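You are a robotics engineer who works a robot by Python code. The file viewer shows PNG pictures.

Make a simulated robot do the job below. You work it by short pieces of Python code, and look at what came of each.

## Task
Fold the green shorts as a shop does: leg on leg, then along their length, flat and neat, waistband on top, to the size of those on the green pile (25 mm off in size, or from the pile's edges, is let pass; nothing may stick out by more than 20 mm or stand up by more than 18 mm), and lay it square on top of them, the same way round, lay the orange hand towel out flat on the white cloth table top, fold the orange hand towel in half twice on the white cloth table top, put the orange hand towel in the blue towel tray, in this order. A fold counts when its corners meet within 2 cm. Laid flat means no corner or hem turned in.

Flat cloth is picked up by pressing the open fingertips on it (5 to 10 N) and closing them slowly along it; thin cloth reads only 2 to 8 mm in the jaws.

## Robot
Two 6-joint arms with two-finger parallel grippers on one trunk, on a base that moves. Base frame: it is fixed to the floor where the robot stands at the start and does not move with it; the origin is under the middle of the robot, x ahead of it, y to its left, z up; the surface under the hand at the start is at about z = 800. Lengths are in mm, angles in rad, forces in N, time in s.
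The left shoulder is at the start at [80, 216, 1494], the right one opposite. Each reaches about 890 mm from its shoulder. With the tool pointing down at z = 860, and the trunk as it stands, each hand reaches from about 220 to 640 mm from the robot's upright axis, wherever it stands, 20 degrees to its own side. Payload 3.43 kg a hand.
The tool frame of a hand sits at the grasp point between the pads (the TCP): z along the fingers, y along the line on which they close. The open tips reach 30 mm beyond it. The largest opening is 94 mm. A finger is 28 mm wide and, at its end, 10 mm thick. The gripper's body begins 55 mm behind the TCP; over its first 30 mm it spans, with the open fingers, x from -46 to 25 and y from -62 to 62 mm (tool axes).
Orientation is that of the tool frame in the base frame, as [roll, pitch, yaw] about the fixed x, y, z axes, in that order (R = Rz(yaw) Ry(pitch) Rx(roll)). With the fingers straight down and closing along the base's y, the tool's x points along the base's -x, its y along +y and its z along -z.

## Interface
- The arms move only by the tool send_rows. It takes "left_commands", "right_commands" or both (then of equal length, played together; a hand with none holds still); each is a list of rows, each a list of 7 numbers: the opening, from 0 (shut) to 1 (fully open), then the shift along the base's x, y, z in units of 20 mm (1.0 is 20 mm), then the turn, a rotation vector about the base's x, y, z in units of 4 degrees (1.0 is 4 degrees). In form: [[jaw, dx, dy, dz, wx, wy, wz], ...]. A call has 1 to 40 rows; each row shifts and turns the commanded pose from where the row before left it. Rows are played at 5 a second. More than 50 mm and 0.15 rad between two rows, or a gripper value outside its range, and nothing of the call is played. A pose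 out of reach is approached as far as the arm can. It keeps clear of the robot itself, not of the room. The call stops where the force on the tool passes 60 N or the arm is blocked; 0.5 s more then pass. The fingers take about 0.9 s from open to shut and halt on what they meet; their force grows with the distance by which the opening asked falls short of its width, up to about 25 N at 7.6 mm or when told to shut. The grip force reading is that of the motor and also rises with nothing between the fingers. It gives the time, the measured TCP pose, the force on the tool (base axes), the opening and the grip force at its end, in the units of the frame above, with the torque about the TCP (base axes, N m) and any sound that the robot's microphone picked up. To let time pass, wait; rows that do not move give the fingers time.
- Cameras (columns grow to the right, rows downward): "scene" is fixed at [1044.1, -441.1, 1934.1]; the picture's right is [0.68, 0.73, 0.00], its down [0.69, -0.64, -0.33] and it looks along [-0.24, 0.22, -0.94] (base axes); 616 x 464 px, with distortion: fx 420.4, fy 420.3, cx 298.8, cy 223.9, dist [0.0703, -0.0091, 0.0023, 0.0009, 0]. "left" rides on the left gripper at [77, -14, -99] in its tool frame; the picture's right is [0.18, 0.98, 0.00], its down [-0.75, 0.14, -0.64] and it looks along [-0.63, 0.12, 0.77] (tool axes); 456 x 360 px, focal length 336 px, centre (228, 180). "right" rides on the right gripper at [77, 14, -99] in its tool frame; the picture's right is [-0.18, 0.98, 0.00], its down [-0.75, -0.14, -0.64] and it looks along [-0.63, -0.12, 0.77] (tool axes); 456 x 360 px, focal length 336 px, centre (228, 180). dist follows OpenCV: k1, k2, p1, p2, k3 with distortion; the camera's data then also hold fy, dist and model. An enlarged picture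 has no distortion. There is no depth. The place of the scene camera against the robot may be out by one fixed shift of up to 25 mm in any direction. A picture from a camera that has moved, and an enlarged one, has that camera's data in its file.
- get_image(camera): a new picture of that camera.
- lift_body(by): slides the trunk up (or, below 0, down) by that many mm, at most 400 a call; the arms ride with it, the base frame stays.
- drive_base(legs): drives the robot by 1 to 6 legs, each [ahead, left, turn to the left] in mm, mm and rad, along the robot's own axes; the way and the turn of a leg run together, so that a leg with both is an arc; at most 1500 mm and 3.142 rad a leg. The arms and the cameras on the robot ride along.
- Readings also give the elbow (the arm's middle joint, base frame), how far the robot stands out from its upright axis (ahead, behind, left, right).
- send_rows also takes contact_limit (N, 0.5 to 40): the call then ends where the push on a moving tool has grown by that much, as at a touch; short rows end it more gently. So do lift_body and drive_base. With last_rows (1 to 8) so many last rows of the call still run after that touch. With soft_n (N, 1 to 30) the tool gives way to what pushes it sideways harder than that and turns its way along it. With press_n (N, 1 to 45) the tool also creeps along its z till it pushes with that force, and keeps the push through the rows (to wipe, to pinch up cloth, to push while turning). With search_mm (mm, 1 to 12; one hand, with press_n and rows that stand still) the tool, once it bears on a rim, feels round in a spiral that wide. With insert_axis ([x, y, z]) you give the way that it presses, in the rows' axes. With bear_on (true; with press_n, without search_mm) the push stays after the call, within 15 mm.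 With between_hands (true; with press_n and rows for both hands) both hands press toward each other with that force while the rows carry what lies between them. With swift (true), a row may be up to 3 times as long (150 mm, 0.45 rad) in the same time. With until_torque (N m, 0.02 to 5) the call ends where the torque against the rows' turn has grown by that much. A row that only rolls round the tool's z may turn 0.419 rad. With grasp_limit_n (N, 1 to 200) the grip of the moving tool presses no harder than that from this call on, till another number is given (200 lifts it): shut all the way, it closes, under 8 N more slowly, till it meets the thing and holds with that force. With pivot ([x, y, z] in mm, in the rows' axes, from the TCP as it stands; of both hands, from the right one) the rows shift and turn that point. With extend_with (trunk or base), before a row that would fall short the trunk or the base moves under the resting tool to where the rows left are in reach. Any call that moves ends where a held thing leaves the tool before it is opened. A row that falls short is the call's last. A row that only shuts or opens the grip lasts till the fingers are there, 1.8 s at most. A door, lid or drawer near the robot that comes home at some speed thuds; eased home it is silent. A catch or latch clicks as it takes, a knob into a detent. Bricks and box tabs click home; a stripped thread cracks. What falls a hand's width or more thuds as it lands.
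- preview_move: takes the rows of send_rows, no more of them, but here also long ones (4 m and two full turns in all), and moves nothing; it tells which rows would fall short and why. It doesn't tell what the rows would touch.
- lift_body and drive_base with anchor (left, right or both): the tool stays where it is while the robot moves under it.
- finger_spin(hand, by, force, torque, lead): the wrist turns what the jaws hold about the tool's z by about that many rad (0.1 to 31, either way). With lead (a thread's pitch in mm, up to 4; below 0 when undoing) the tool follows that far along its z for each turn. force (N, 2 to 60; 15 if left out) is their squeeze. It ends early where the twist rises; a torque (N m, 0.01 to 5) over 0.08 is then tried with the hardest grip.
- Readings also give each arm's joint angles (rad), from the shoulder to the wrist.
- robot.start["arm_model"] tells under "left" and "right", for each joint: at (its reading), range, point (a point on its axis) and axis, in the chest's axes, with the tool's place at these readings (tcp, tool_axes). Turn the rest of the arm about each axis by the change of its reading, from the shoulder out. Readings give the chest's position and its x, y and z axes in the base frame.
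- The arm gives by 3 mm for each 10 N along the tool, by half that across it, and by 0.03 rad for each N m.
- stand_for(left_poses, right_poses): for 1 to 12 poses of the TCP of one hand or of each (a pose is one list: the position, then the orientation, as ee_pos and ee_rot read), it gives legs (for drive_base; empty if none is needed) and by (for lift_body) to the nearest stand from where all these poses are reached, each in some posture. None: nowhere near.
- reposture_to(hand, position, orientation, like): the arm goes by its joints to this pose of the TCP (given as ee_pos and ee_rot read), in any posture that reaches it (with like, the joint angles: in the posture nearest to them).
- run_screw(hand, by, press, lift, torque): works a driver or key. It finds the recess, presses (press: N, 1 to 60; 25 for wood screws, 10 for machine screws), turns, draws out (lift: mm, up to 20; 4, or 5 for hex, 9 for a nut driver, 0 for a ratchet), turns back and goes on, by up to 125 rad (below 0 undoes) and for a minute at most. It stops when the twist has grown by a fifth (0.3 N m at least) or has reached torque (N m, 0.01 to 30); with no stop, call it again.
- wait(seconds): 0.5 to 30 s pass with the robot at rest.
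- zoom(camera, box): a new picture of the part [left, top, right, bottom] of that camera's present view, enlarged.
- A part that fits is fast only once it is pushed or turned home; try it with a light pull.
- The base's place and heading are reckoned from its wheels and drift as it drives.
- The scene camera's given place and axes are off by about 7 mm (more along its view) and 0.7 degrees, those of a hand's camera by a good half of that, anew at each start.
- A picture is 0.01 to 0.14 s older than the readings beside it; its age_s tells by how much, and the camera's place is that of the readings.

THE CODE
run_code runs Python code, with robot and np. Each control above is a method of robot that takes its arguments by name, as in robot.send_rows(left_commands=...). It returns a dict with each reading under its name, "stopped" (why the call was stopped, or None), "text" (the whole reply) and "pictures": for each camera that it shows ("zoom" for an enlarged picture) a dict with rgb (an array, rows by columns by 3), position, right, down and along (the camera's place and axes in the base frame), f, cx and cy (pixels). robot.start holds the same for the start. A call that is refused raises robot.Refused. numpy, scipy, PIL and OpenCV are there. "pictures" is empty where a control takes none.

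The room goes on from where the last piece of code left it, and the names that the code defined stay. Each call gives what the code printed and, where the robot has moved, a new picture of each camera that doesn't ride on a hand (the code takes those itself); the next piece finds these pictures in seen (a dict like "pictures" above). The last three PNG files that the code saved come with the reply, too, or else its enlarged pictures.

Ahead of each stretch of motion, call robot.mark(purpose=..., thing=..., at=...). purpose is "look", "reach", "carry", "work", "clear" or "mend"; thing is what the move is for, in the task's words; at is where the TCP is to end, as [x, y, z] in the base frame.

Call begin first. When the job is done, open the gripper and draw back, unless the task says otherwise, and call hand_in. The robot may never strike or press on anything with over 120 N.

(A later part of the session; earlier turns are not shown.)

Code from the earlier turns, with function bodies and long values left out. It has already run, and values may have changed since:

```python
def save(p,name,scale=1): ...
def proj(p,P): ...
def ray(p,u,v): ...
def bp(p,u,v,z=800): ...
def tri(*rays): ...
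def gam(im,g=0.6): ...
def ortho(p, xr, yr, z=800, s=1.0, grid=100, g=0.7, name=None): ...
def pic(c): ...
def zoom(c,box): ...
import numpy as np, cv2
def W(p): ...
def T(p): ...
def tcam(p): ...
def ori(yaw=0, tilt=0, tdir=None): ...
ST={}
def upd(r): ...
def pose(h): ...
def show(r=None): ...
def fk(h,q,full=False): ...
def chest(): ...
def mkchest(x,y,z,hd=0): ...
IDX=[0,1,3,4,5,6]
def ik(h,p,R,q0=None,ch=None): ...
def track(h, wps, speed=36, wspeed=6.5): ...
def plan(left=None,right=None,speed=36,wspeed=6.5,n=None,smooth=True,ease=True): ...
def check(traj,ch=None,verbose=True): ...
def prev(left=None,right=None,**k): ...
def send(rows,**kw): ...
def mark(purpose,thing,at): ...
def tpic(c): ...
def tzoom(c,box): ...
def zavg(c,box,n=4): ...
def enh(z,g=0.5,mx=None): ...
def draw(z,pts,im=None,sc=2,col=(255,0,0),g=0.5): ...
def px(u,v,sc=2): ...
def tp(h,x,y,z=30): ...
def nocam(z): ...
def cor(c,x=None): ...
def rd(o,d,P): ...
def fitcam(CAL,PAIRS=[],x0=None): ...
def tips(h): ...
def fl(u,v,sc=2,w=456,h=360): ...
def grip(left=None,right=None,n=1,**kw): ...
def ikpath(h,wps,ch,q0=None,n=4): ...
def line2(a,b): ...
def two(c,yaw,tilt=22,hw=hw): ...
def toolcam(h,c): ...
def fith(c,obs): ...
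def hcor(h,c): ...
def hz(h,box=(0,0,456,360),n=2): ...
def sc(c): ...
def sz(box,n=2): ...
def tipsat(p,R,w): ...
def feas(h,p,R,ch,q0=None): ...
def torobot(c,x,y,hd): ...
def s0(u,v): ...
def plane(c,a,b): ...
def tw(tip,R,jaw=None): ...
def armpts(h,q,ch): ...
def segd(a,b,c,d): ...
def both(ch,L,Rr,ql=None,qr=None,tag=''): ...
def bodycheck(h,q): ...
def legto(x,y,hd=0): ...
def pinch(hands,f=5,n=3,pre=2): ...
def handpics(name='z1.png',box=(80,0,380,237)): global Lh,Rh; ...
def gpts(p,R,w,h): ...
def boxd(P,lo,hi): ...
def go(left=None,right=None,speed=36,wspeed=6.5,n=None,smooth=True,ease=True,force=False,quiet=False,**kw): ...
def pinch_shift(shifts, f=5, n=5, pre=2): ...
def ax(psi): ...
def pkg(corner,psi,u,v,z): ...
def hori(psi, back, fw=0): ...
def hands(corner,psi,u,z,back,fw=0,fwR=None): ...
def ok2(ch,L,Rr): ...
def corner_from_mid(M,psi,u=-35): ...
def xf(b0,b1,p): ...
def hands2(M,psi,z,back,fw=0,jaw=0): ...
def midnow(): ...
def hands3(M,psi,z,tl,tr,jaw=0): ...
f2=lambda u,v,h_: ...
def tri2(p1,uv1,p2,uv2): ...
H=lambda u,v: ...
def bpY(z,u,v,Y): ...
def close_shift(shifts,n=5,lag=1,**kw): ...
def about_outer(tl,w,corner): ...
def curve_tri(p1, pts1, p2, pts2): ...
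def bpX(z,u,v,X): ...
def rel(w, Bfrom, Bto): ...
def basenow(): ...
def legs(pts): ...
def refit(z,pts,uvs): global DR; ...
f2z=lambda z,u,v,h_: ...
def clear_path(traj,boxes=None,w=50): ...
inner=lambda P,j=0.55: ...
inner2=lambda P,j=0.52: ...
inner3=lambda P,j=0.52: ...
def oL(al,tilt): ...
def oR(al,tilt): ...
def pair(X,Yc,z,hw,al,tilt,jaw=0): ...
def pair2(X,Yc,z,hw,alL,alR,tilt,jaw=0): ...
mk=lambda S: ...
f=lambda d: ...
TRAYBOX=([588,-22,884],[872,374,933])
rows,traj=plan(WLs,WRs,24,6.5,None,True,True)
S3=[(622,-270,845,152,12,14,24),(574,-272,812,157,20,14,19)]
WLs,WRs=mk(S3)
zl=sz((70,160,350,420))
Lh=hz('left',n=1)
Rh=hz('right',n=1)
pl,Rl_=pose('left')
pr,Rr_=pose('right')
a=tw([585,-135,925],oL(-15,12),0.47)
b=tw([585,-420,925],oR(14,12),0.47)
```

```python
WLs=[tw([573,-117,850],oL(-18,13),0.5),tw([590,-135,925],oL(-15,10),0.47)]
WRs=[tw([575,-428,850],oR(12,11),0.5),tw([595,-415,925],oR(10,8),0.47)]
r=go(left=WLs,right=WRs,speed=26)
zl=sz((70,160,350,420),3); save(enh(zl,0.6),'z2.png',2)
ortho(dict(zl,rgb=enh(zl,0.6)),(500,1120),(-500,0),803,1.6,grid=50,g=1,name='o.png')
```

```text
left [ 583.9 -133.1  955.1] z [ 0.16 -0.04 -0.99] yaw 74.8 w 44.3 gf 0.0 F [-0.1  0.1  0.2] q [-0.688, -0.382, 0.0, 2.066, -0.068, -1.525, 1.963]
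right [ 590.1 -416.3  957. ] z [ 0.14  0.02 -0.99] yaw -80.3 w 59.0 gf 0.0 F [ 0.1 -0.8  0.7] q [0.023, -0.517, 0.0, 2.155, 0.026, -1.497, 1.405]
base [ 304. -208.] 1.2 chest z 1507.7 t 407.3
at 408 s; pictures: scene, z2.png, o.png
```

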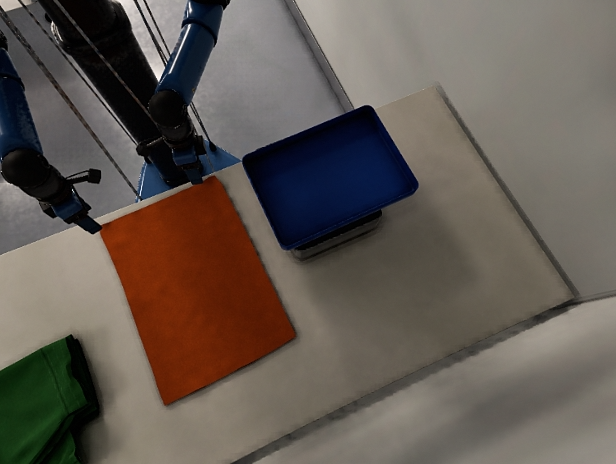

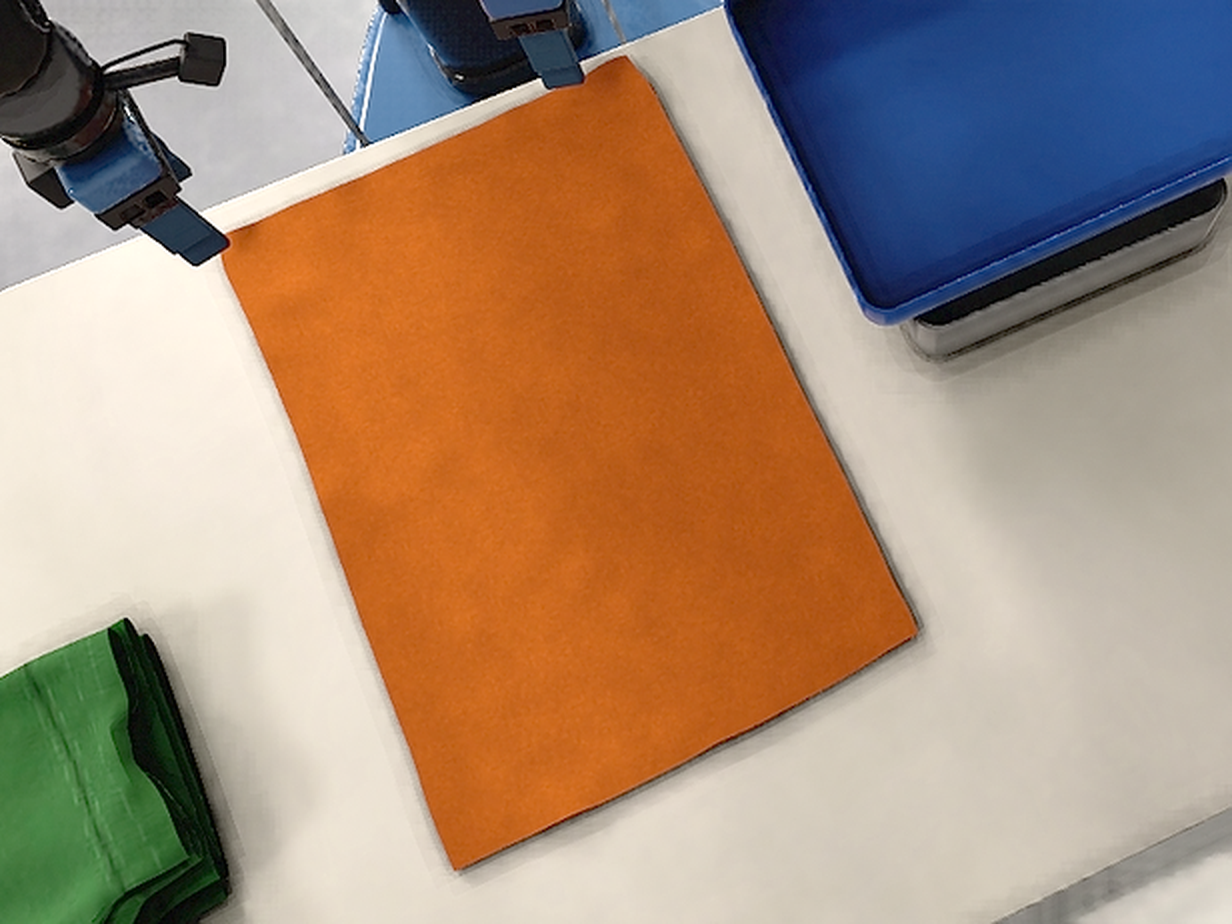

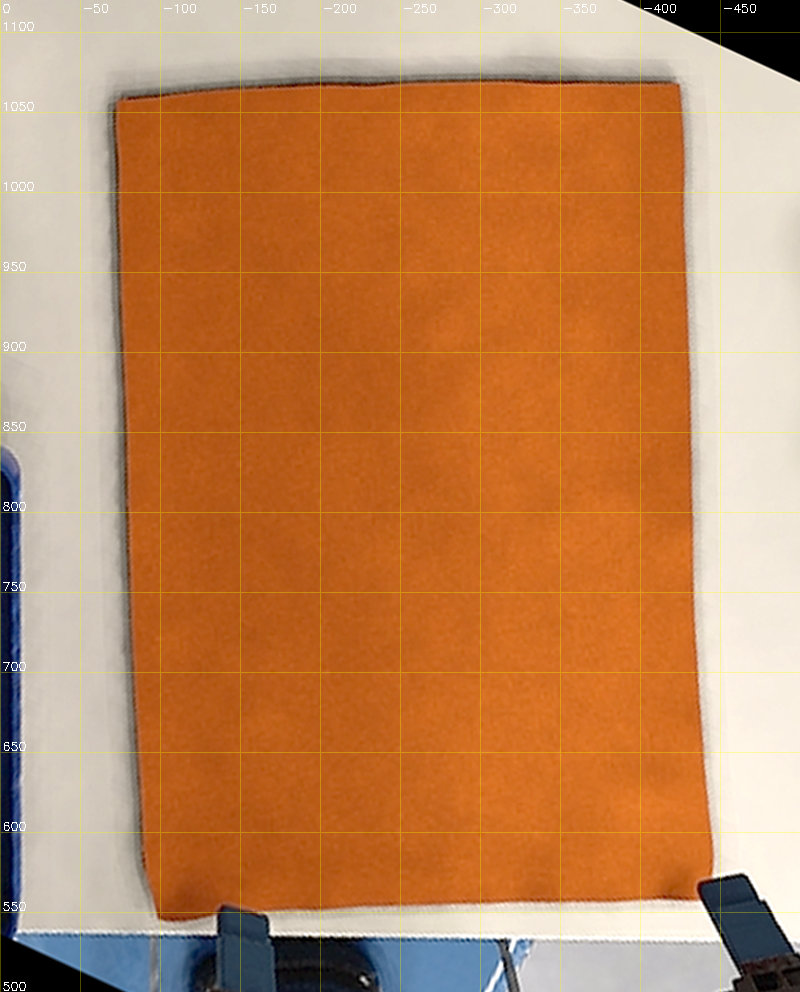

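```python
Lh=hz('left',n=2); Rh=hz('right',n=2)
save(np.hstack([enh(Lh,0.6),enh(Rh,0.6)]),'z1.png',1.5)
z1_=sz((200,165,240,200),3); z2_=sz((85,210,125,245),3)
save(np.hstack([enh(z1_,0.6),enh(z2_,0.6)]),'z2.png',1.1)
```

```text
at 408 s; pictures: z1.png, z2.png
```

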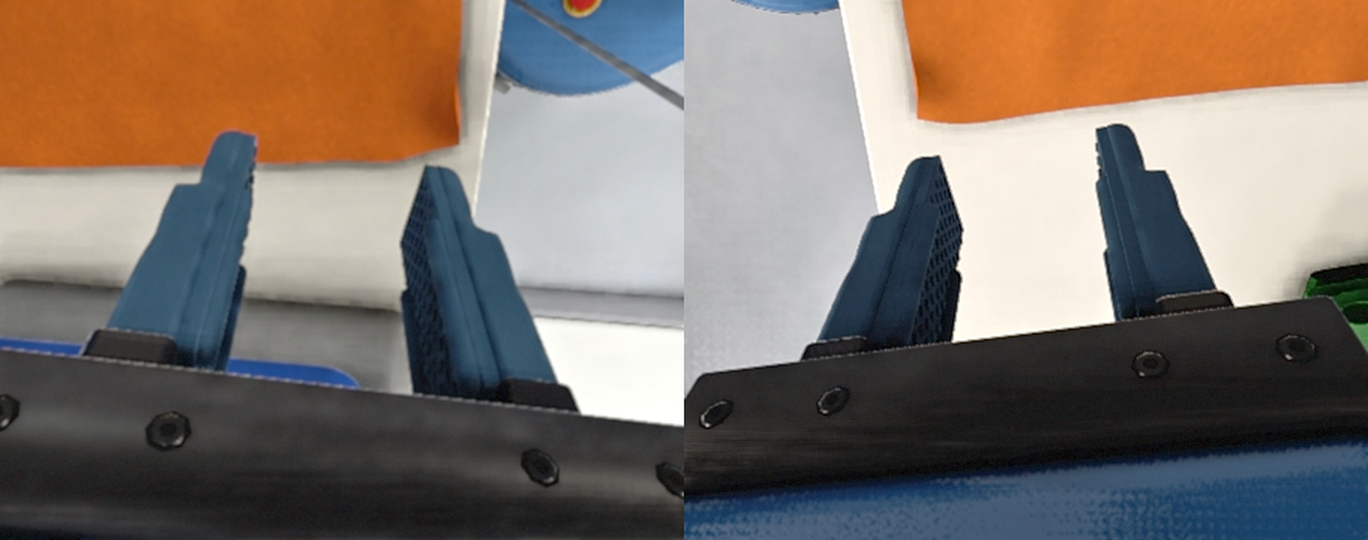

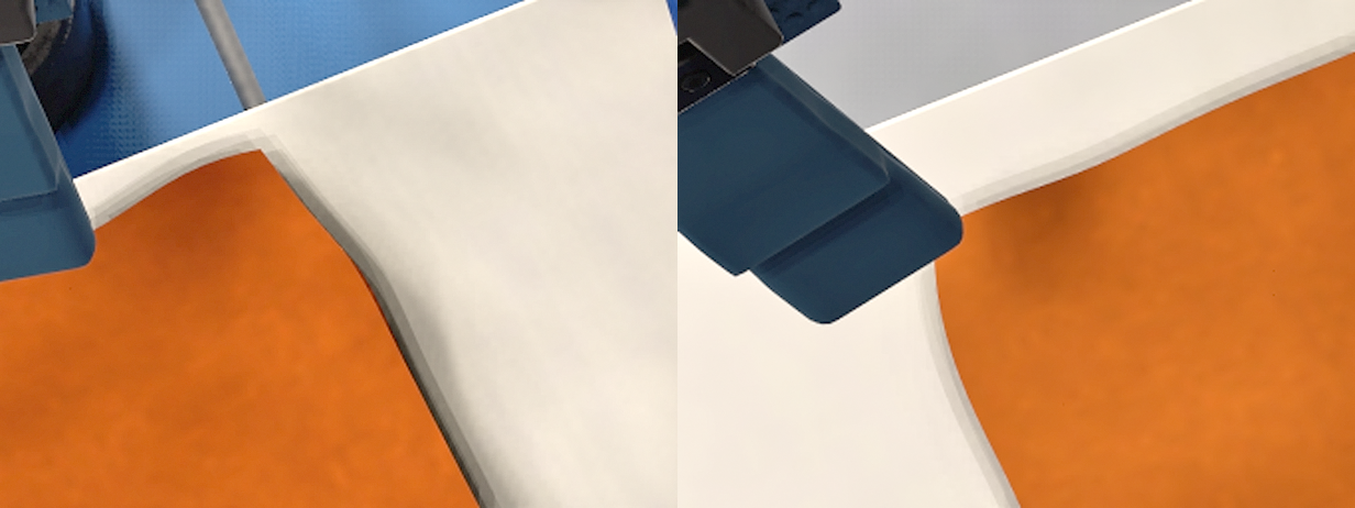

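```python
print('left tip',tri2(Lh,(460/1.5,143/1.5),z1_,(261/1.1,151/1.1)))
print('left flat pts',bp(Lh,400/1.5,160/1.5,803).round(),bp(Lh,458/1.5,80/1.5,803).round(),bp(Lh,462/1.5,2/1.5,803).round())
for h_ in (803,815,825): print(h_,'L',bp(Lh,460/1.5,143/1.5,h_).round(),'R',bp(Rh,(918-684)/1.5,118/1.5,h_).round())
print('right edges',[bp(Rh,(u-684)/1.5,v/1.5,803).round() for u,v in ((903,2),(915,70),(970,124),(1100,105),(1300,86))])
```

```text
left tip (array([547.4, -98.1, 803.8]), 0.1)
left flat pts [577. -89. 803.] [ 550. -128.  803.] [ 551. -161.  803.]
803 L [547. -98. 803.] R [ 554. -441.  803.]
815 L [ 548. -103.  815.] R [ 555. -436.  815.]
825 L [ 548. -107.  825.] R [ 556. -432.  825.]
right edges [array([ 556., -387.,  803.]), array([ 556., -417.,  803.]), array([ 581., -446.,  803.]), array([ 650., -441.,  803.]), array([ 763., -438.,  803.])]
at 408 s; pictures: none, as the robot has not moved
```

```python
Lz=hz('left',(250,20,350,130),3); Rz_=hz('right',(110,10,220,110),3)
save(np.hstack([enh(Lz,0.6),enh(Rz_,0.6)]),'z1.png',1.5)
print('table edge hand',[bp(Lh,u/1.5,v/1.5,799.5).round(1) for u,v in ((503,2),(490,100),(478,205))],[bp(Rh,(u-684)/1.5,v/1.5,799.5).round(1) for u,v in ((839,2),(875,210))])
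print('table edge scene',[bp(z1_,u/1.1,v/1.1,799.5).round(1) for u,v in ((80,177),(300,90),(520,2))],[bp(z2_,(u-677.6)/1.1,v/1.1,799.5).round(1) for u,v in ((870,128),(1185,2))])
print('side edge scene',[bp(z1_,u/1.1,v/1.1,804).round(1) for u,v in ((261,151),(310,210),(355,262),(420,390),(478,505))])
print('side edge hand',[bp(Lh,u/1.5,v/1.5,804).round(1) for u,v in ((460,143),(430,152),(400,160),(330,162),(280,163))])
```

```text
table edge hand [array([ 533.5, -159.2,  799.5]), array([ 534.8, -117.7,  799.5]), array([535.5, -60.6, 799.5])] [array([ 527.3, -386.7,  799.5]), array([ 521.6, -494.8,  799.5])]
table edge scene [array([ 535.2, -133.3,  799.5]), array([535.8, -86.1, 799.5]), array([536.2, -38.3, 799.5])] [array([ 531.3, -447.7,  799.5]), array([ 531.8, -384.9,  799.5])]
side edge scene [array([547.6, -98.2, 804. ]), array([563.9, -93.9, 804. ]), array([578.3, -89.9, 804. ]), array([609.6, -88.4, 804. ]), array([637.3, -87.1, 804. ])]
side edge hand [array([547.4, -98.2, 804. ]), array([561.9, -93.5, 804. ]), array([577. , -89.1, 804. ]), array([613.9, -87.8, 804. ]), array([641.6, -87.2, 804. ])]
at 408 s; pictures: z1.png
```

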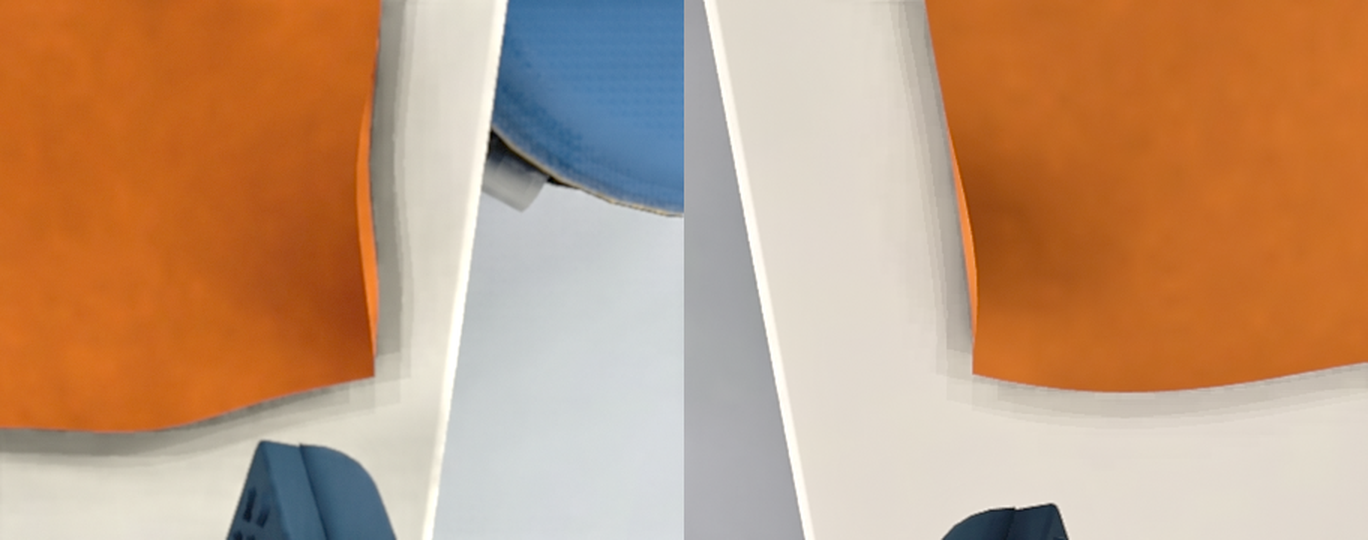

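```python
FLc=np.array([1058,-73,803.]); FRc=np.array([1068,-424,803.])
def cornergrip(h,c,hd,tilt,td,depth=13,jaw=0.47,z=803.5):
    # hd: heading from the corner into the cloth; left hand has its -y finger on the cloth, right its +y finger
    R=ori(hd+90 if h=='left' else hd-90,tilt,td); d=np.array([np.cos(np.radians(hd)),np.sin(np.radians(hd)),0])
    p=np.array(c,float)+d*depth; p[2]=z
    return tw(p,R,jaw)
for b in ((304,-208,1.2),(322,-256,2)):
  for cz in (1270,1230,1190):
    ch=mkchest(b[0],b[1],cz,b[2])
    for tilt,dt in ((6,0),(7,25),(8.5,45)):
        L=cornergrip('left',FLc,-133,tilt,-133+dt); Rr=cornergrip('right',FRc,137,tilt,137-dt)
        el,ql=feas('left',L[0],L[1],ch,[-0.1,1,0,0.6,0,-1.6,-0.7]); er,qr=feas('right',Rr[0],Rr[1],ch,[-0.1,1,0,0.6,0,-1.6,-0.7])
        print(b,cz,tilt,dt,round(el),ql[IDX].round(2),round(er),qr[IDX].round(2))
```

```text
(304, -208, 1.2) 1270 6 0 32 [-0.13  1.13  0.22  0.08 -1.3  -0.66] 31 [ 0.03  1.13  0.22  0.07 -1.32 -0.85]
(304, -208, 1.2) 1270 7 25 27 [-0.12  1.13  0.22  0.12 -1.29 -0.68] 26 [ 0.05  1.13  0.22  0.11 -1.31 -0.87]
(304, -208, 1.2) 1270 8.5 45 20 [-0.11  1.13  0.22  0.15 -1.26 -0.7 ] 20 [ 0.06  1.13  0.22  0.15 -1.29 -0.89]
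(304, -208, 1.2) 1230 6 0 24 [-0.13  1.19  0.22  0.08 -1.39 -0.65] 22 [ 0.04  1.19  0.22  0.07 -1.41 -0.84]
(304, -208, 1.2) 1230 7 25 18 [-0.12  1.19  0.22  0.12 -1.37 -0.67] 17 [ 0.05  1.19  0.22  0.11 -1.4  -0.86]
(304, -208, 1.2) 1230 8.5 45 11 [-0.11  1.18  0.22  0.15 -1.35 -0.69] 11 [ 0.06  1.18  0.22  0.15 -1.38 -0.89]
(304, -208, 1.2) 1190 6 0 17 [-0.13  1.25  0.22  0.08 -1.47 -0.65] 15 [ 0.04  1.25  0.22  0.07 -1.49 -0.84]
(304, -208, 1.2) 1190 7 25 11 [-0.12  1.25  0.22  0.12 -1.45 -0.67] 10 [ 0.05  1.25  0.22  0.11 -1.48 -0.86]
(304, -208, 1.2) 1190 8.5 45 3 [-0.11  1.24  0.22  0.15 -1.43 -0.68] 4 [ 0.06  1.24  0.22  0.15 -1.46 -0.88]
(322, -256, 2) 1270 6 0 20 [-0.08  1.13  0.22  0.08 -1.35 -0.73] 17 [-0.02  1.13  0.22  0.08 -1.36 -0.78]
(322, -256, 2) 1270 7 25 14 [-0.06  1.13  0.22  0.12 -1.33 -0.75] 12 [-0.01  1.13  0.22  0.12 -1.34 -0.8 ]
(322, -256, 2) 1270 8.5 45 8 [-0.05  1.12  0.22  0.15 -1.31 -0.77] 6 [ 0.01  1.12  0.22  0.15 -1.32 -0.83]
(322, -256, 2) 1230 6 0 11 [-0.08  1.19  0.22  0.08 -1.43 -0.72] 8 [-0.02  1.19  0.22  0.08 -1.45 -0.77]
(322, -256, 2) 1230 7 25 6 [-0.06  1.18  0.22  0.12 -1.42 -0.74] 3 [-0.01  1.18  0.22  0.12 -1.43 -0.8 ]
(322, -256, 2) 1230 8.5 45 0 [-0.05  1.11  0.36  0.15 -1.47 -0.75] 0 [ 0.01  1.07  0.45  0.15 -1.52 -0.8 ]
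(322, -256, 2) 1190 6 0 4 [-0.07  1.24  0.22  0.08 -1.52 -0.72] 1 [-0.02  1.24  0.22  0.08 -1.53 -0.77]
(322, -256, 2) 1190 7 25 0 [-0.06  1.16  0.38  0.12 -1.58 -0.72] 0 [-0.01  1.12  0.48  0.12 -1.64 -0.77]
(322, -256, 2) 1190 8.5 45 0 [-0.05  1.06  0.6   0.15 -1.65 -0.72] 0 [ 0.01  1.04  0.64  0.15 -1.68 -0.78]
at 408 s; pictures: none, as the robot has not moved
```

```python
def pairL(tL,tR,fL,tilt,al,jaw=0):
    # fL: heading of the left hand's cloth-top finger (mirrored for the right); fingers lean forward, turned in by al
    return tw(tL,ori(fL+90,tilt,-al),jaw), tw(tR,ori(-fL-90,tilt,al),jaw)
ql=[-0.06,1.16,0,0.38,0.12,-1.58,-0.72]; qr=[-0.01,1.12,0,0.48,0.12,-1.64,-0.77]
ch=mkchest(322,-256,1190,2)
for X,z_,f,tl,al in ((1030,840,-138,10,45),(995,900,-150,25,25),(905,1000,-175,48,20)):
    a,b=pairL([X,-90,z_],[X+10,-410,z_],f,tl,al); ql,qr=both(ch,a[:2],b[:2],ql,qr,tag=str(X))
ch=mkchest(122,-263,1190,2)
for X,z_,f,tl,al in ((625,905,-195,45,25),(568,816,-205,38,28),(540,850,-205,38,28)):
    a,b=pairL([X,-108,z_],[X+10,-425,z_],f,tl,al); ql,qr=both(ch,a[:2],b[:2],ql,qr,tag=str(X)); G=gpts(a[0],a[1],30,'left'); print('   tray',round(boxd(G,*TRAYBOX)),'low',round(G[:,2].min()))
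```

```text
1030 L 0 [-0.07  0.87  1.1   0.12 -1.83 -0.76] R 0 [-0.01  0.85  1.13  0.12 -1.85 -0.75] gap 328 elbow z 984 979
995 L 0 [-0.06  0.66  1.65  0.18 -1.9  -0.93] R 0 [ 0.    0.65  1.67  0.18 -1.91 -0.92] gap 331 elbow z 926 924
905 L 0 [-0.01  0.44  2.3   0.29 -1.93 -1.29] R 0 [ 0.04  0.44  2.31  0.28 -1.93 -1.27] gap 335 elbow z 879 878
625 L 0 [-0.01  0.09  2.45  0.33 -1.79 -1.66] R 0 [ 0.11  0.08  2.46  0.36 -1.8  -1.69] gap 335 elbow z 832 832
   tray 30 low 886
568 L 0 [-0.02 -0.16  2.43  0.31 -1.66 -1.9 ] R 0 [ 0.11 -0.17  2.44  0.34 -1.67 -1.94] gap 334 elbow z 826 827
   tray 33 low 800
540 L 0 [-0.01 -0.17  2.57  0.31 -1.79 -1.86] R 3 [ 0.12 -0.17  2.57  0.35 -1.8  -1.91] gap 335 elbow z 827 827
   tray 61 low 834
at 408 s; pictures: none, as the robot has not moved
```

```python
def armclear(h,q,ch,boxes=None,rad=55):
    P=np.array(armpts(h,q,ch)); S=np.vstack([np.linspace(P[i],P[i+1],12) for i in range(2)])
    return round(min(boxd(S,*b) for b in (boxes or (TRAYBOX,)))-rad)
NLc=np.array([547.4,-98.2,803]); NRc=np.array([554.5,-441,803])
gL=cornergrip('left',NLc,-45,6.5,-45); gR=cornergrip('right',NRc,47,6.5,47)
ql,qr=both(chest(),gL[:2],gR[:2],ST['left_joint angles'],ST['right_joint angles'],tag='pick'); print(bodycheck('right',qr),round(boxd(gpts(gL[0],gL[1],44,'left'),*TRAYBOX)))
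for cz in (1508,1340):
  ch=mkchest(304,-208,cz,1.2)
  for X,z_,f,tl,al in ((610,900,-30,8,30),(720,1000,-10,15,10),(830,1030,0,25,5),(930,985,15,22,10),(1005,900,32,18,15),(1040,817,42,16,15)):
    if (cz>1400)!=(X<=830) and X!=830: continue
    a,b=pairL([X,-100,z_],[X+9,-415,z_],f,tl,al); ql,qr=both(ch,a[:2],b[:2],ql,qr,tag=f'{cz} {X}'); print('    arm-tray',armclear('left',ql,ch),'hand-tray',round(boxd(gpts(a[0],a[1],5,'left'),*TRAYBOX)))
```

```text
pick L 0 [-0.58 -0.4   1.69  0.03 -1.18  1.33] R 0 [ 0.21 -0.47  1.74  0.1  -1.2   0.53] gap 329 elbow z 1160 1168
every row is in reach 37
1508 610 L 0 [-0.45 -0.37  1.98  0.01 -1.47  1.48] R 0 [ 0.07 -0.42  2.02  0.08 -1.48  1.  ] gap 319 elbow z 1157 1163
    arm-tray 154 hand-tray 46
1508 720 L 0 [-0.36 -0.13  2.08 -0.04 -1.69  1.72] R 0 [ 0.03 -0.18  2.13  0.05 -1.69  1.4 ] gap 318 elbow z 1144 1145
    arm-tray 209 hand-tray 89
1508 830 L 0 [-0.3   0.06  1.92 -0.08 -1.56  1.83] R 0 [ 0.03  0.03  1.96  0.04 -1.56  1.57] gap 317 elbow z 1149 1147
    arm-tray 197 hand-tray 111
1340 830 L 12 [-0.3   0.28  2.21 -0.09 -2.01  1.79] R 14 [ 0.03  0.25  2.26  0.05 -2.01  1.6 ] gap 317 elbow z 1003 998
    arm-tray 49 hand-tray 111
1340 930 L 0 [-0.22  0.48  1.75 -0.01 -1.85  2.03] R 0 [ 0.04  0.46  1.79  0.08 -1.87  1.85] gap 319 elbow z 1036 1032
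    arm-tray 49 hand-tray 93
1340 1005 L 0 [-0.18  0.64  1.2   0.03 -1.53  2.29] R 0 [ 0.04  0.62  1.24  0.09 -1.56  2.12] gap 320 elbow z 1073 1067
    arm-tray 85 hand-tray 78
1340 1040 L 0 [-0.17  0.86  0.55  0.03 -1.13  2.45] R 0 [ 0.04  0.81  0.65  0.08 -1.19  2.27] gap 319 elbow z 1131 1116
    arm-tray 89 hand-tray 95
at 408 s; pictures: scene
```

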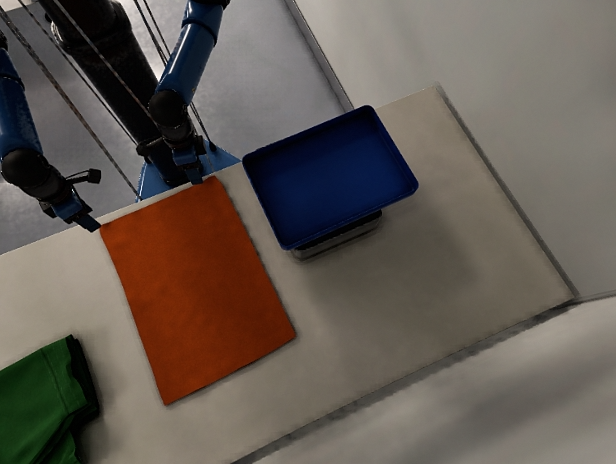

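```python
r=upd(robot.wait(seconds=2))
up=np.array([0,0,30.])
mark('reach','orange hand towel (near corners)',gL[0])
r=go(left=[(gL[0]+up,gL[1],0.47),gL],right=[(gR[0]+up,gR[1],0.47),gR],speed=22)
Lh=hz('left',n=2); Rh=hz('right',n=2)
save(np.hstack([enh(Lh,0.6),enh(Rh,0.6)]),'z1.png',1.5)
```

```text
left [ 552.  -106.7  832.7] z [ 0.08 -0.08 -0.99] yaw 45.4 w 44.4 gf 0.0 F [1.3 0.9 4.1] q [-0.588, -0.4, 0.0, 1.691, 0.026, -1.183, 1.344]
right [ 562.1 -432.5  833.1] z [ 0.07  0.08 -0.99] yaw -43.0 w 43.9 gf 0.1 F [-0.7 -0.8  8.7] q [0.194, -0.466, 0.0, 1.73, 0.094, -1.208, 0.552]
base [ 304. -208.] 1.2 chest z 1508.0 t 411.8
at 412 s; pictures: scene, z1.png
```

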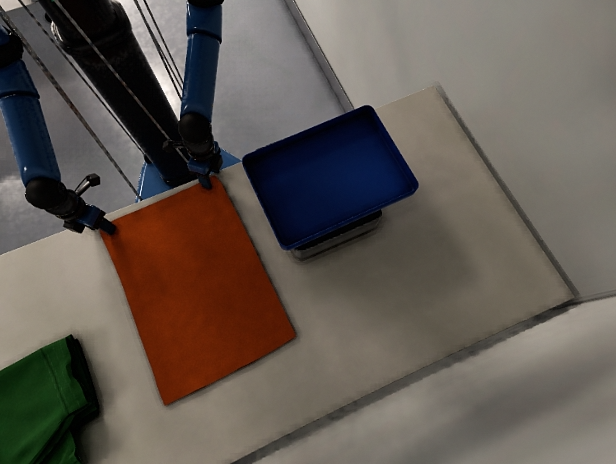

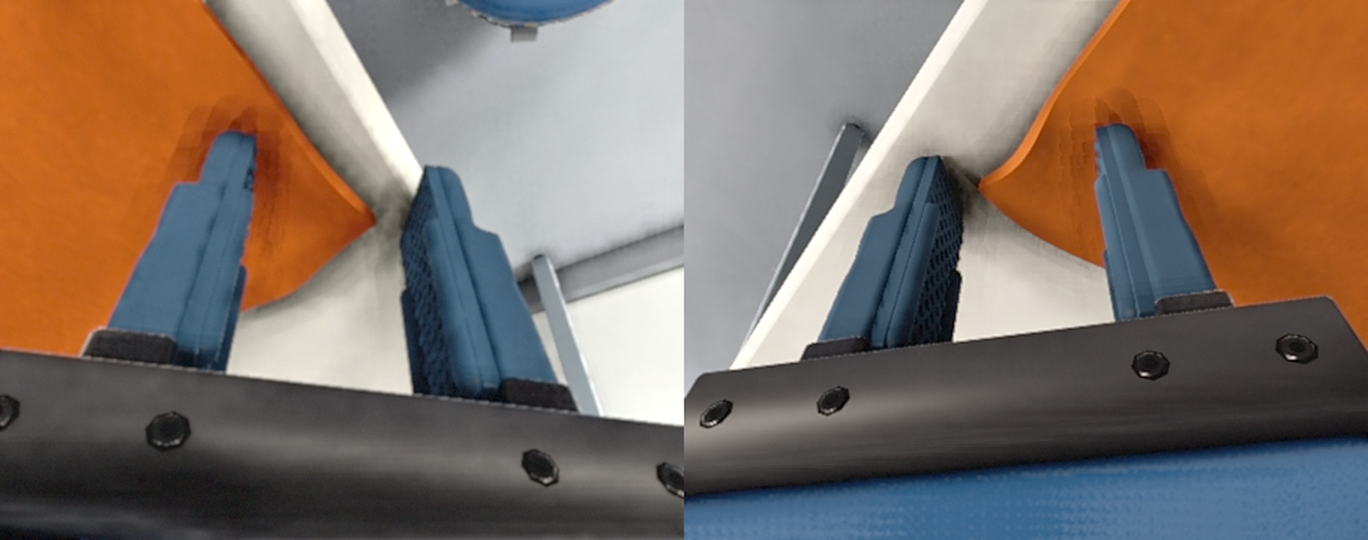

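```python
mark('work','orange hand towel (first fold)',pose('left')[0]+np.array([8,-8,0]))
r=pinch_shift({'left':[8,-8,0],'right':[7.5,8,0]},f=4,n=5,pre=2)
Lh=hz('left',n=2); Rh=hz('right',n=2)
save(np.hstack([enh(Lh,0.6),enh(Rh,0.6)]),'z1.png',1.5)
tipnow=lambda h: pose(h)[0]+30*pose(h)[1][:,2]
print(tipnow('left').round(1),tipnow('right').round(1),np.linalg.norm(tipnow('left')-tipnow('right')))
```

```text
left [ 559.4 -113.8  833.3] z [ 0.09 -0.08 -0.99] yaw 45.4 w 6.7 gf 2.5 F [0.  0.5 4.1] q [-0.604, -0.377, 0.0, 1.676, 0.023, -1.183, 1.361]
right [ 567.8 -424.7  833.6] z [ 0.08  0.08 -0.99] yaw -42.7 w 6.7 gf 3.8 F [-0.4  0.5  4. ] q [0.148, -0.457, 0.0, 1.728, 0.098, -1.204, 0.593]
base [ 304. -208.] 1.2 chest z 1507.7 t 414.4
[ 562.  -116.2  803.5] [ 570.2 -422.3  803.8] 306.1181245945921
at 414 s; pictures: scene, z1.png
```

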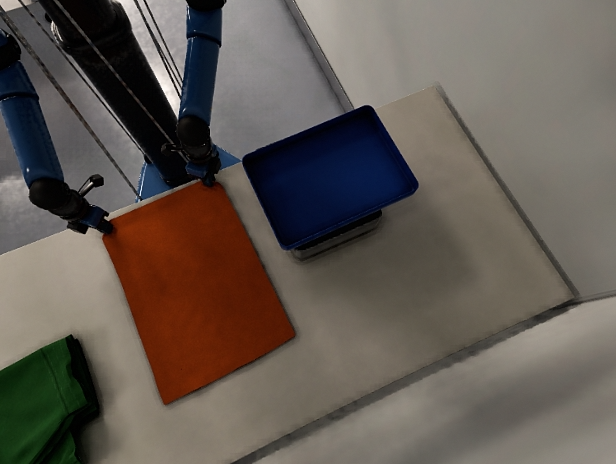

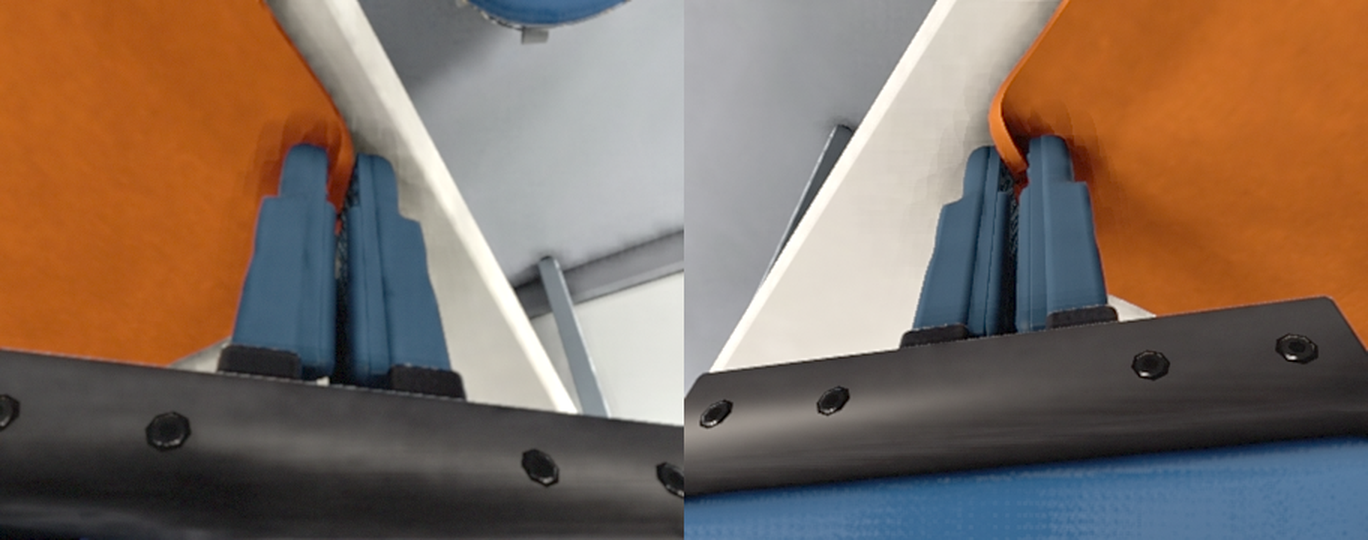

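```python
def foldwp(X,z_,f,tl,al,jaw=0):
    s=(X-562)/(1037-562); yl=-116.2+s*(-95+116.2); yr=-422.3+s*(-402+422.3)
    return pairL([X,yl,z_],[X+8.2+s*1.8,yr,z_],f,tl,al,jaw)
mkf=lambda S:([foldwp(*s)[0] for s in S],[foldwp(*s)[1] for s in S])
S=[(580,850,-38,8,38),(635,925,-25,12,25),(730,1000,-10,20,10),(840,1022,2,31,5)]
WLs,WRs=mkf(S); prev(left=WLs,right=WRs,speed=28)
mark('work','orange hand towel (first fold)',WLs[-1][0])
r=go(left=WLs,right=WRs,speed=28)
zl=sz((70,160,350,420),2); save(enh(zl,0.6),'z2.png',1.5)
```

```text
left n 15 maxerr 0.0 at 3 qend [-0.32  0.03  0.    1.9  -0.11 -1.4   1.89] maxdq 0.07
right n 15 maxerr 0.0 at 3 qend [ 0.03 -0.02  0.    1.95  0.05 -1.4   1.61] maxdq 0.09
15 rows; every row is in reach
left [ 826.3 -103.1 1046.4] z [ 0.51 -0.05 -0.86] yaw 92.9 w 3.3 gf 24.9 F [-0.8  0.2 -1.2] q [-0.314, 0.031, 0.0, 1.892, -0.098, -1.398, 1.88]
right [ 837.9 -412.6 1044.6] z [ 0.51  0.05 -0.86] yaw -93.3 w 3.6 gf 25.3 F [ 0.1  0.1 -0.1] q [0.026, -0.014, 0.0, 1.936, 0.049, -1.382, 1.613]
base [ 304. -208.] 1.2 chest z 1508.5 t 417.9
at 418 s; pictures: scene, z2.png
```

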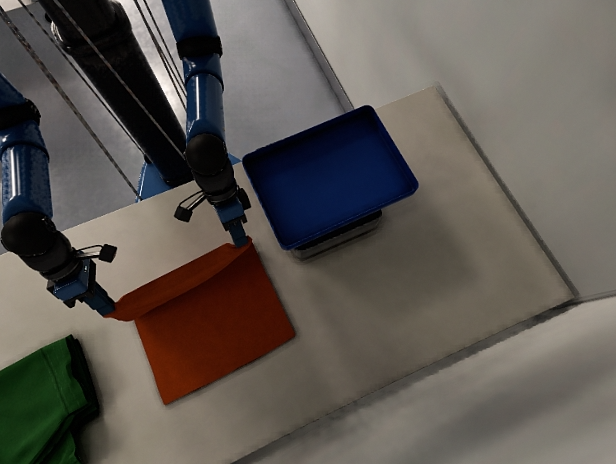

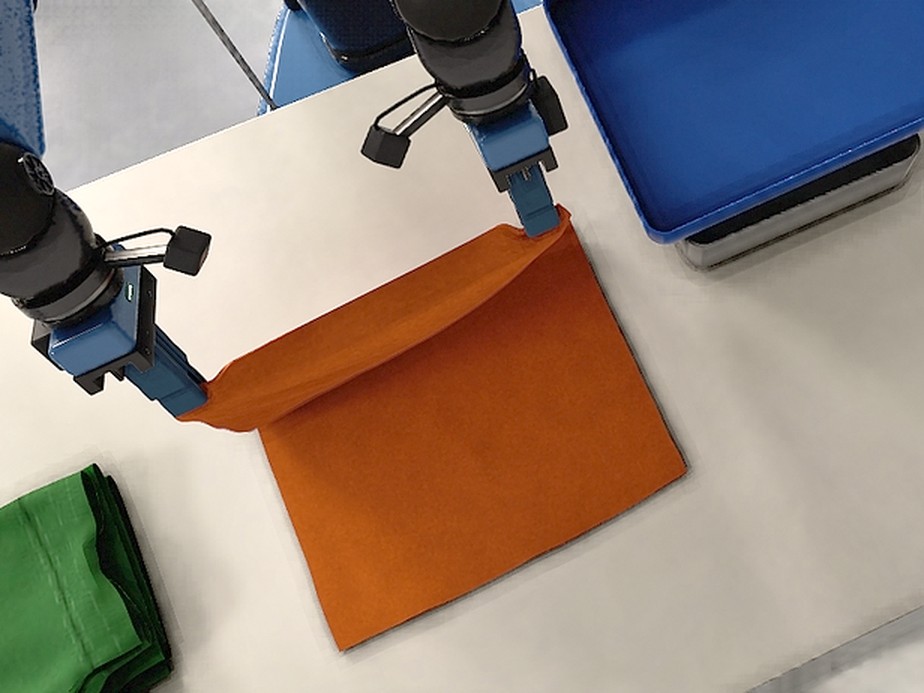

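```python
r=upd(robot.lift_body(by=-165,anchor='both')); show(r)
S=[(925,985,16,21,10),(995,920,32,13,15),(1028,872,42,8,20)]
WLs,WRs=mkf(S); prev(left=WLs,right=WRs,speed=24)
mark('work','orange hand towel (first fold)',WLs[-1][0])
r=go(left=WLs,right=WRs,speed=24)
zl=sz((90,220,340,440),2); save(enh(zl,0.6),'z2.png',1.5)
Lh=hz('left',n=2); Rh=hz('right',n=2)
save(np.hstack([enh(Lh,0.6),enh(Rh,0.6)]),'z1.png',1.5)
```

```text
left [ 826.8 -103.2 1045.9] z [ 0.51 -0.05 -0.86] yaw 92.8 w 3.3 gf 25.4 F [-0.7 -0.5  0.5] q [-0.314, 0.257, 0.0, 2.189, -0.103, -1.916, 1.829]
right [ 838.3 -412.4 1044.7] z [ 0.51  0.05 -0.86] yaw -93.3 w 3.6 gf 25.7 F [-0.2  1.1  0.5] q [0.026, 0.218, 0.0, 2.241, 0.051, -1.92, 1.639]
base [ 304. -208.] 1.2 chest z 1343.1 t 422.8
left n 12 maxerr 0.0 at 7 qend [-0.18  0.93  0.    0.6   0.03 -1.39  2.45] maxdq 0.21
right n 12 maxerr 0.0 at 7 qend [ 0.01  0.87  0.    0.71  0.05 -1.45  2.31] maxdq 0.19
12 rows; every row is in reach
left [1023.8  -92.1  901.9] z [ 0.13 -0.05 -0.99] yaw 132.4 w 2.9 gf 25.3 F [0.1 0.3 1. ] q [-0.175, 0.92, 0.0, 0.616, 0.028, -1.4, 2.45]
right [1031.8 -401.3  901.7] z [ 0.13  0.04 -0.99] yaw -132.3 w 3.1 gf 24.9 F [0.6 0.1 0.5] q [0.01, 0.857, 0.0, 0.738, 0.044, -1.468, 2.321]
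base [ 304. -208.] 1.2 chest z 1343.0 t 426.1
at 426 s; pictures: scene, z2.png, z1.png
```

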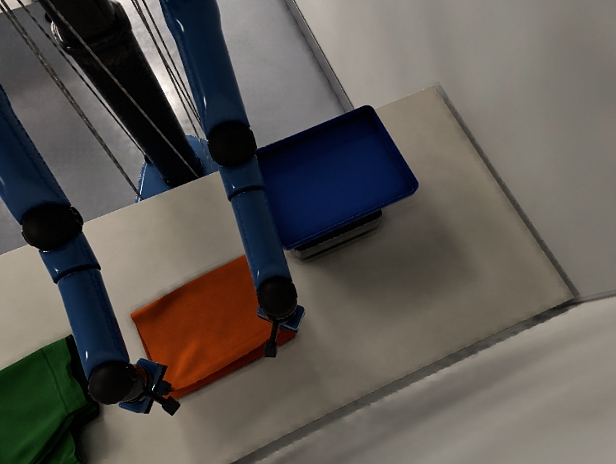

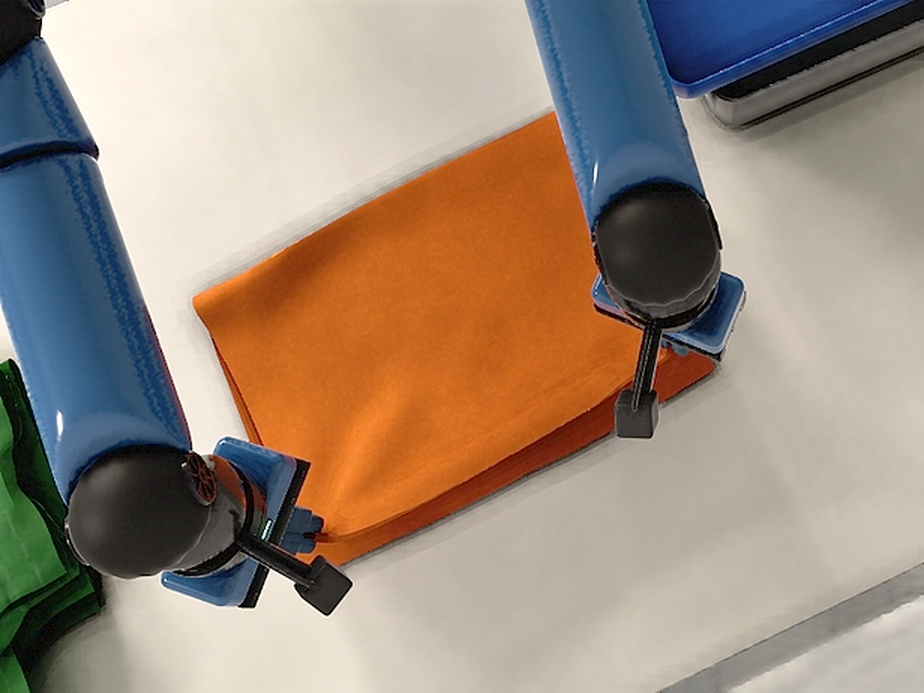

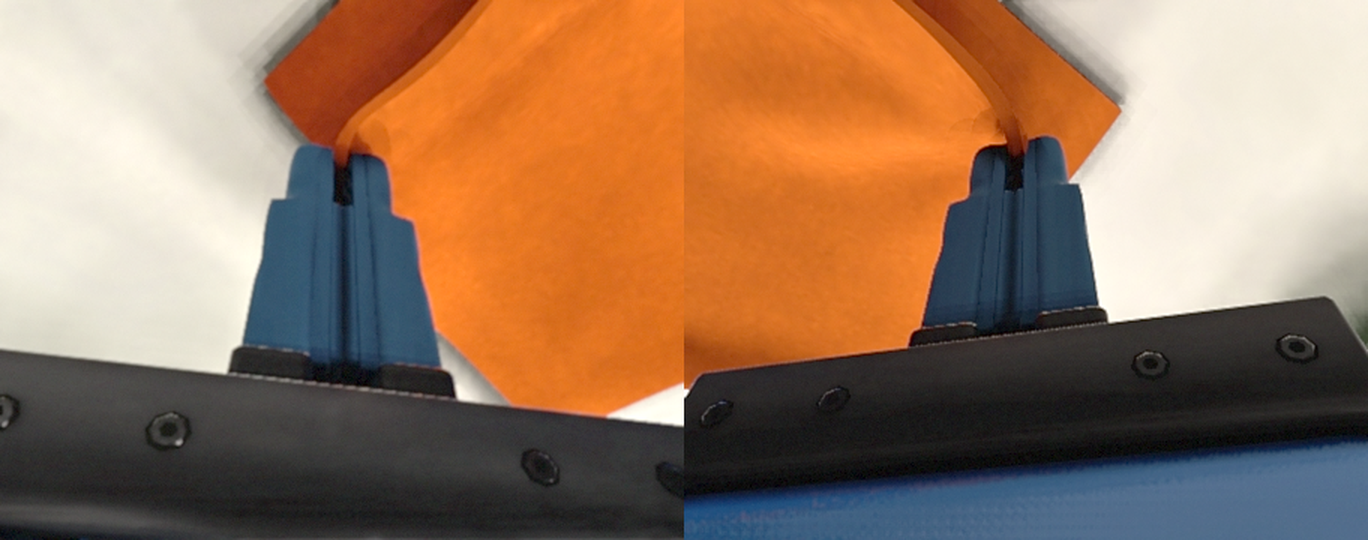

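```python
cl_=bp(Lh,265/1.5,80/1.5,804); cr_=bp(Rh,(1121-684)/1.5,110/1.5,804); print(cl_.round(1),cr_.round(1),np.linalg.norm(cl_-cr_))
print(tipnow('left').round(1),tipnow('right').round(1))
tl0=cl_+np.array([-20,-21,0]); tr0=cr_+np.array([-20,21,0]); tl0[2]=tr0[2]=817
print(tl0.round(1),tr0.round(1),np.linalg.norm(tl0-tr0))
a,b=pairL(tl0,tr0,44,8,20)
both(mkchest(304,-208,1295,1.2),a[:2],b[:2],ST['left_joint angles'],ST['right_joint angles'])
```

```text
[1055.7  -84.9  804. ] [1062.3 -430.8  804. ] 346.021503213718
[1027.8  -93.6  872.2] [1035.6 -400.   872. ]
[1035.7 -105.9  817. ] [1042.3 -409.8  817. ] 304.02994877288575
 L 0 [-0.19  1.    0.43  0.03 -1.29  2.5 ] R 0 [ 0.02  0.9   0.62  0.05 -1.4   2.34] gap 307 elbow z 1131 1101
at 426 s; pictures: none, as the robot has not moved
```

```python
mark('work','orange hand towel (first fold)',a[0])
r=upd(robot.lift_body(by=-44))
r=go(left=[a],right=[b],n=3)
Lh=hz('left',n=2); Rh=hz('right',n=2)
save(np.hstack([enh(Lh,0.6),enh(Rh,0.6)]),'z1.png',1.5)
zl=sz((90,220,340,440),2); save(enh(zl,0.6),'z2.png',1.5)
```

```text
left [1031.1 -105.7  847. ] z [ 0.13 -0.04 -0.99] yaw 134.3 w 2.9 gf 25.0 F [-0.3 -0.2 -0.1] q [-0.195, 1.058, 0.0, 0.302, 0.021, -1.223, 2.505]
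right [1038.1 -411.3  849. ] z [ 0.13  0.05 -0.99] yaw -134.4 w 3.6 gf 24.9 F [-1.6  0.4  5.4] q [0.026, 0.906, 0.0, 0.613, 0.052, -1.389, 2.339]
base [ 304. -208.] 1.2 chest z 1299.4 t 428.6
at 429 s; pictures: scene, z1.png, z2.png
```

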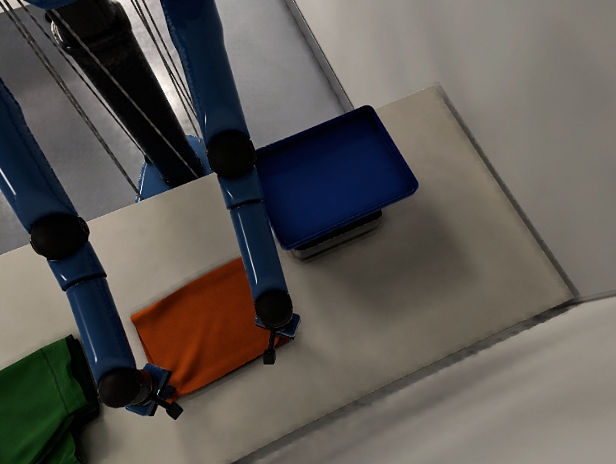

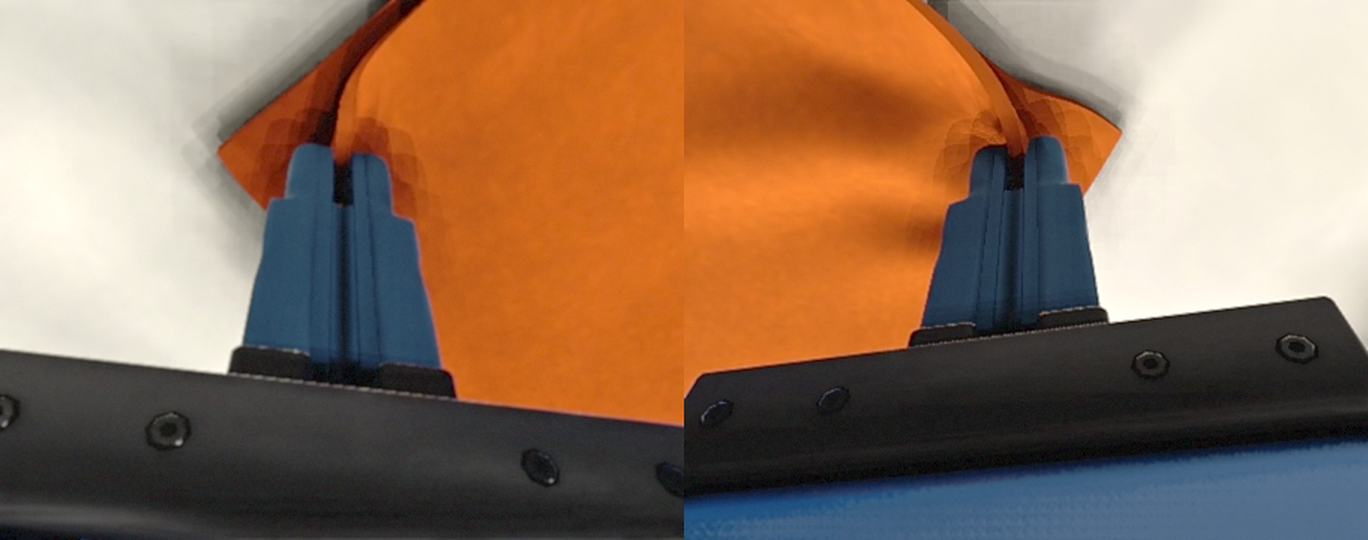

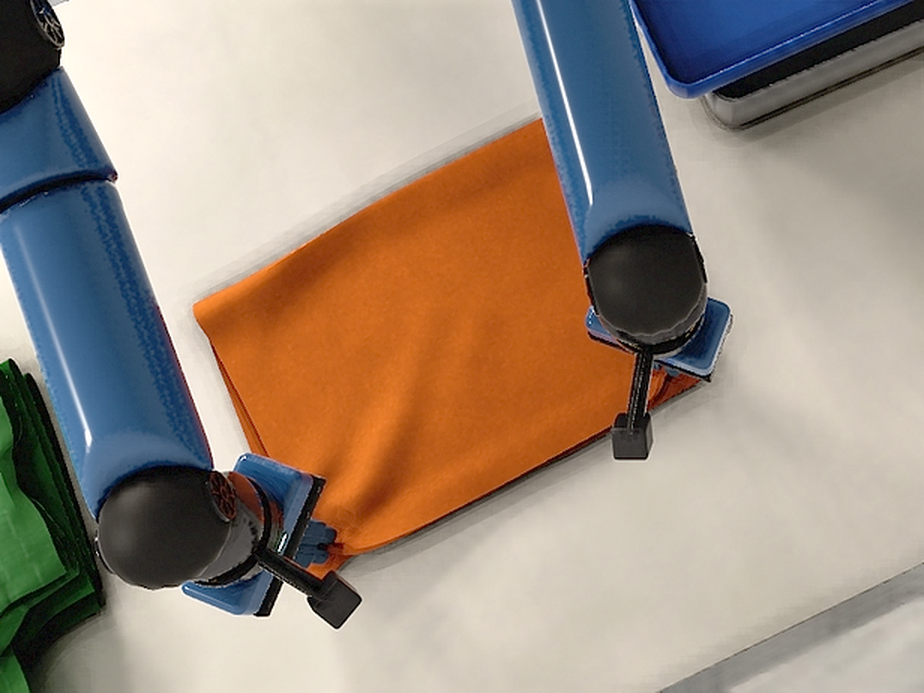

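```python
pl,Rl_=pose('left'); pr,Rr_=pose('right')
mark('clear','orange hand towel',pl+np.array([-10,0,70]))
r=go(left=[(pl+np.array([0,0,5.]),Rl_,0.5)],right=[(pr+np.array([0,0,6.]),Rr_,0.5)],n=3,quiet=True)
r=go(left=[(pl+np.array([-4,-4,65.]),Rl_,0.5)],right=[(pr+np.array([-4,4,65.]),Rr_,0.5)],speed=24)
Lh=hz('left',n=2); Rh=hz('right',n=2)
save(np.hstack([enh(Lh,0.6),enh(Rh,0.6)]),'z1.png',1.5)
zl=sz((90,220,340,440),2); save(enh(zl,0.6),'z2.png',1.5)
```

```text
left [1027.5 -110.1  911. ] z [ 0.13 -0.05 -0.99] yaw 134.2 w 46.6 gf 0.1 F [-0.4 -0.3  0.1] q [-0.201, 0.935, 0.0, 0.754, 0.024, -1.553, 2.513]
right [1033.8 -407.3  913. ] z [ 0.13  0.05 -0.99] yaw -134.4 w 47.1 gf 0.1 F [ 0.1  0.8 -0.2] q [0.021, 0.866, 0.0, 0.895, 0.052, -1.632, 2.356]
base [ 304. -208.] 1.2 chest z 1298.6 t 431.3
at 431 s; pictures: scene, z1.png, z2.png
```

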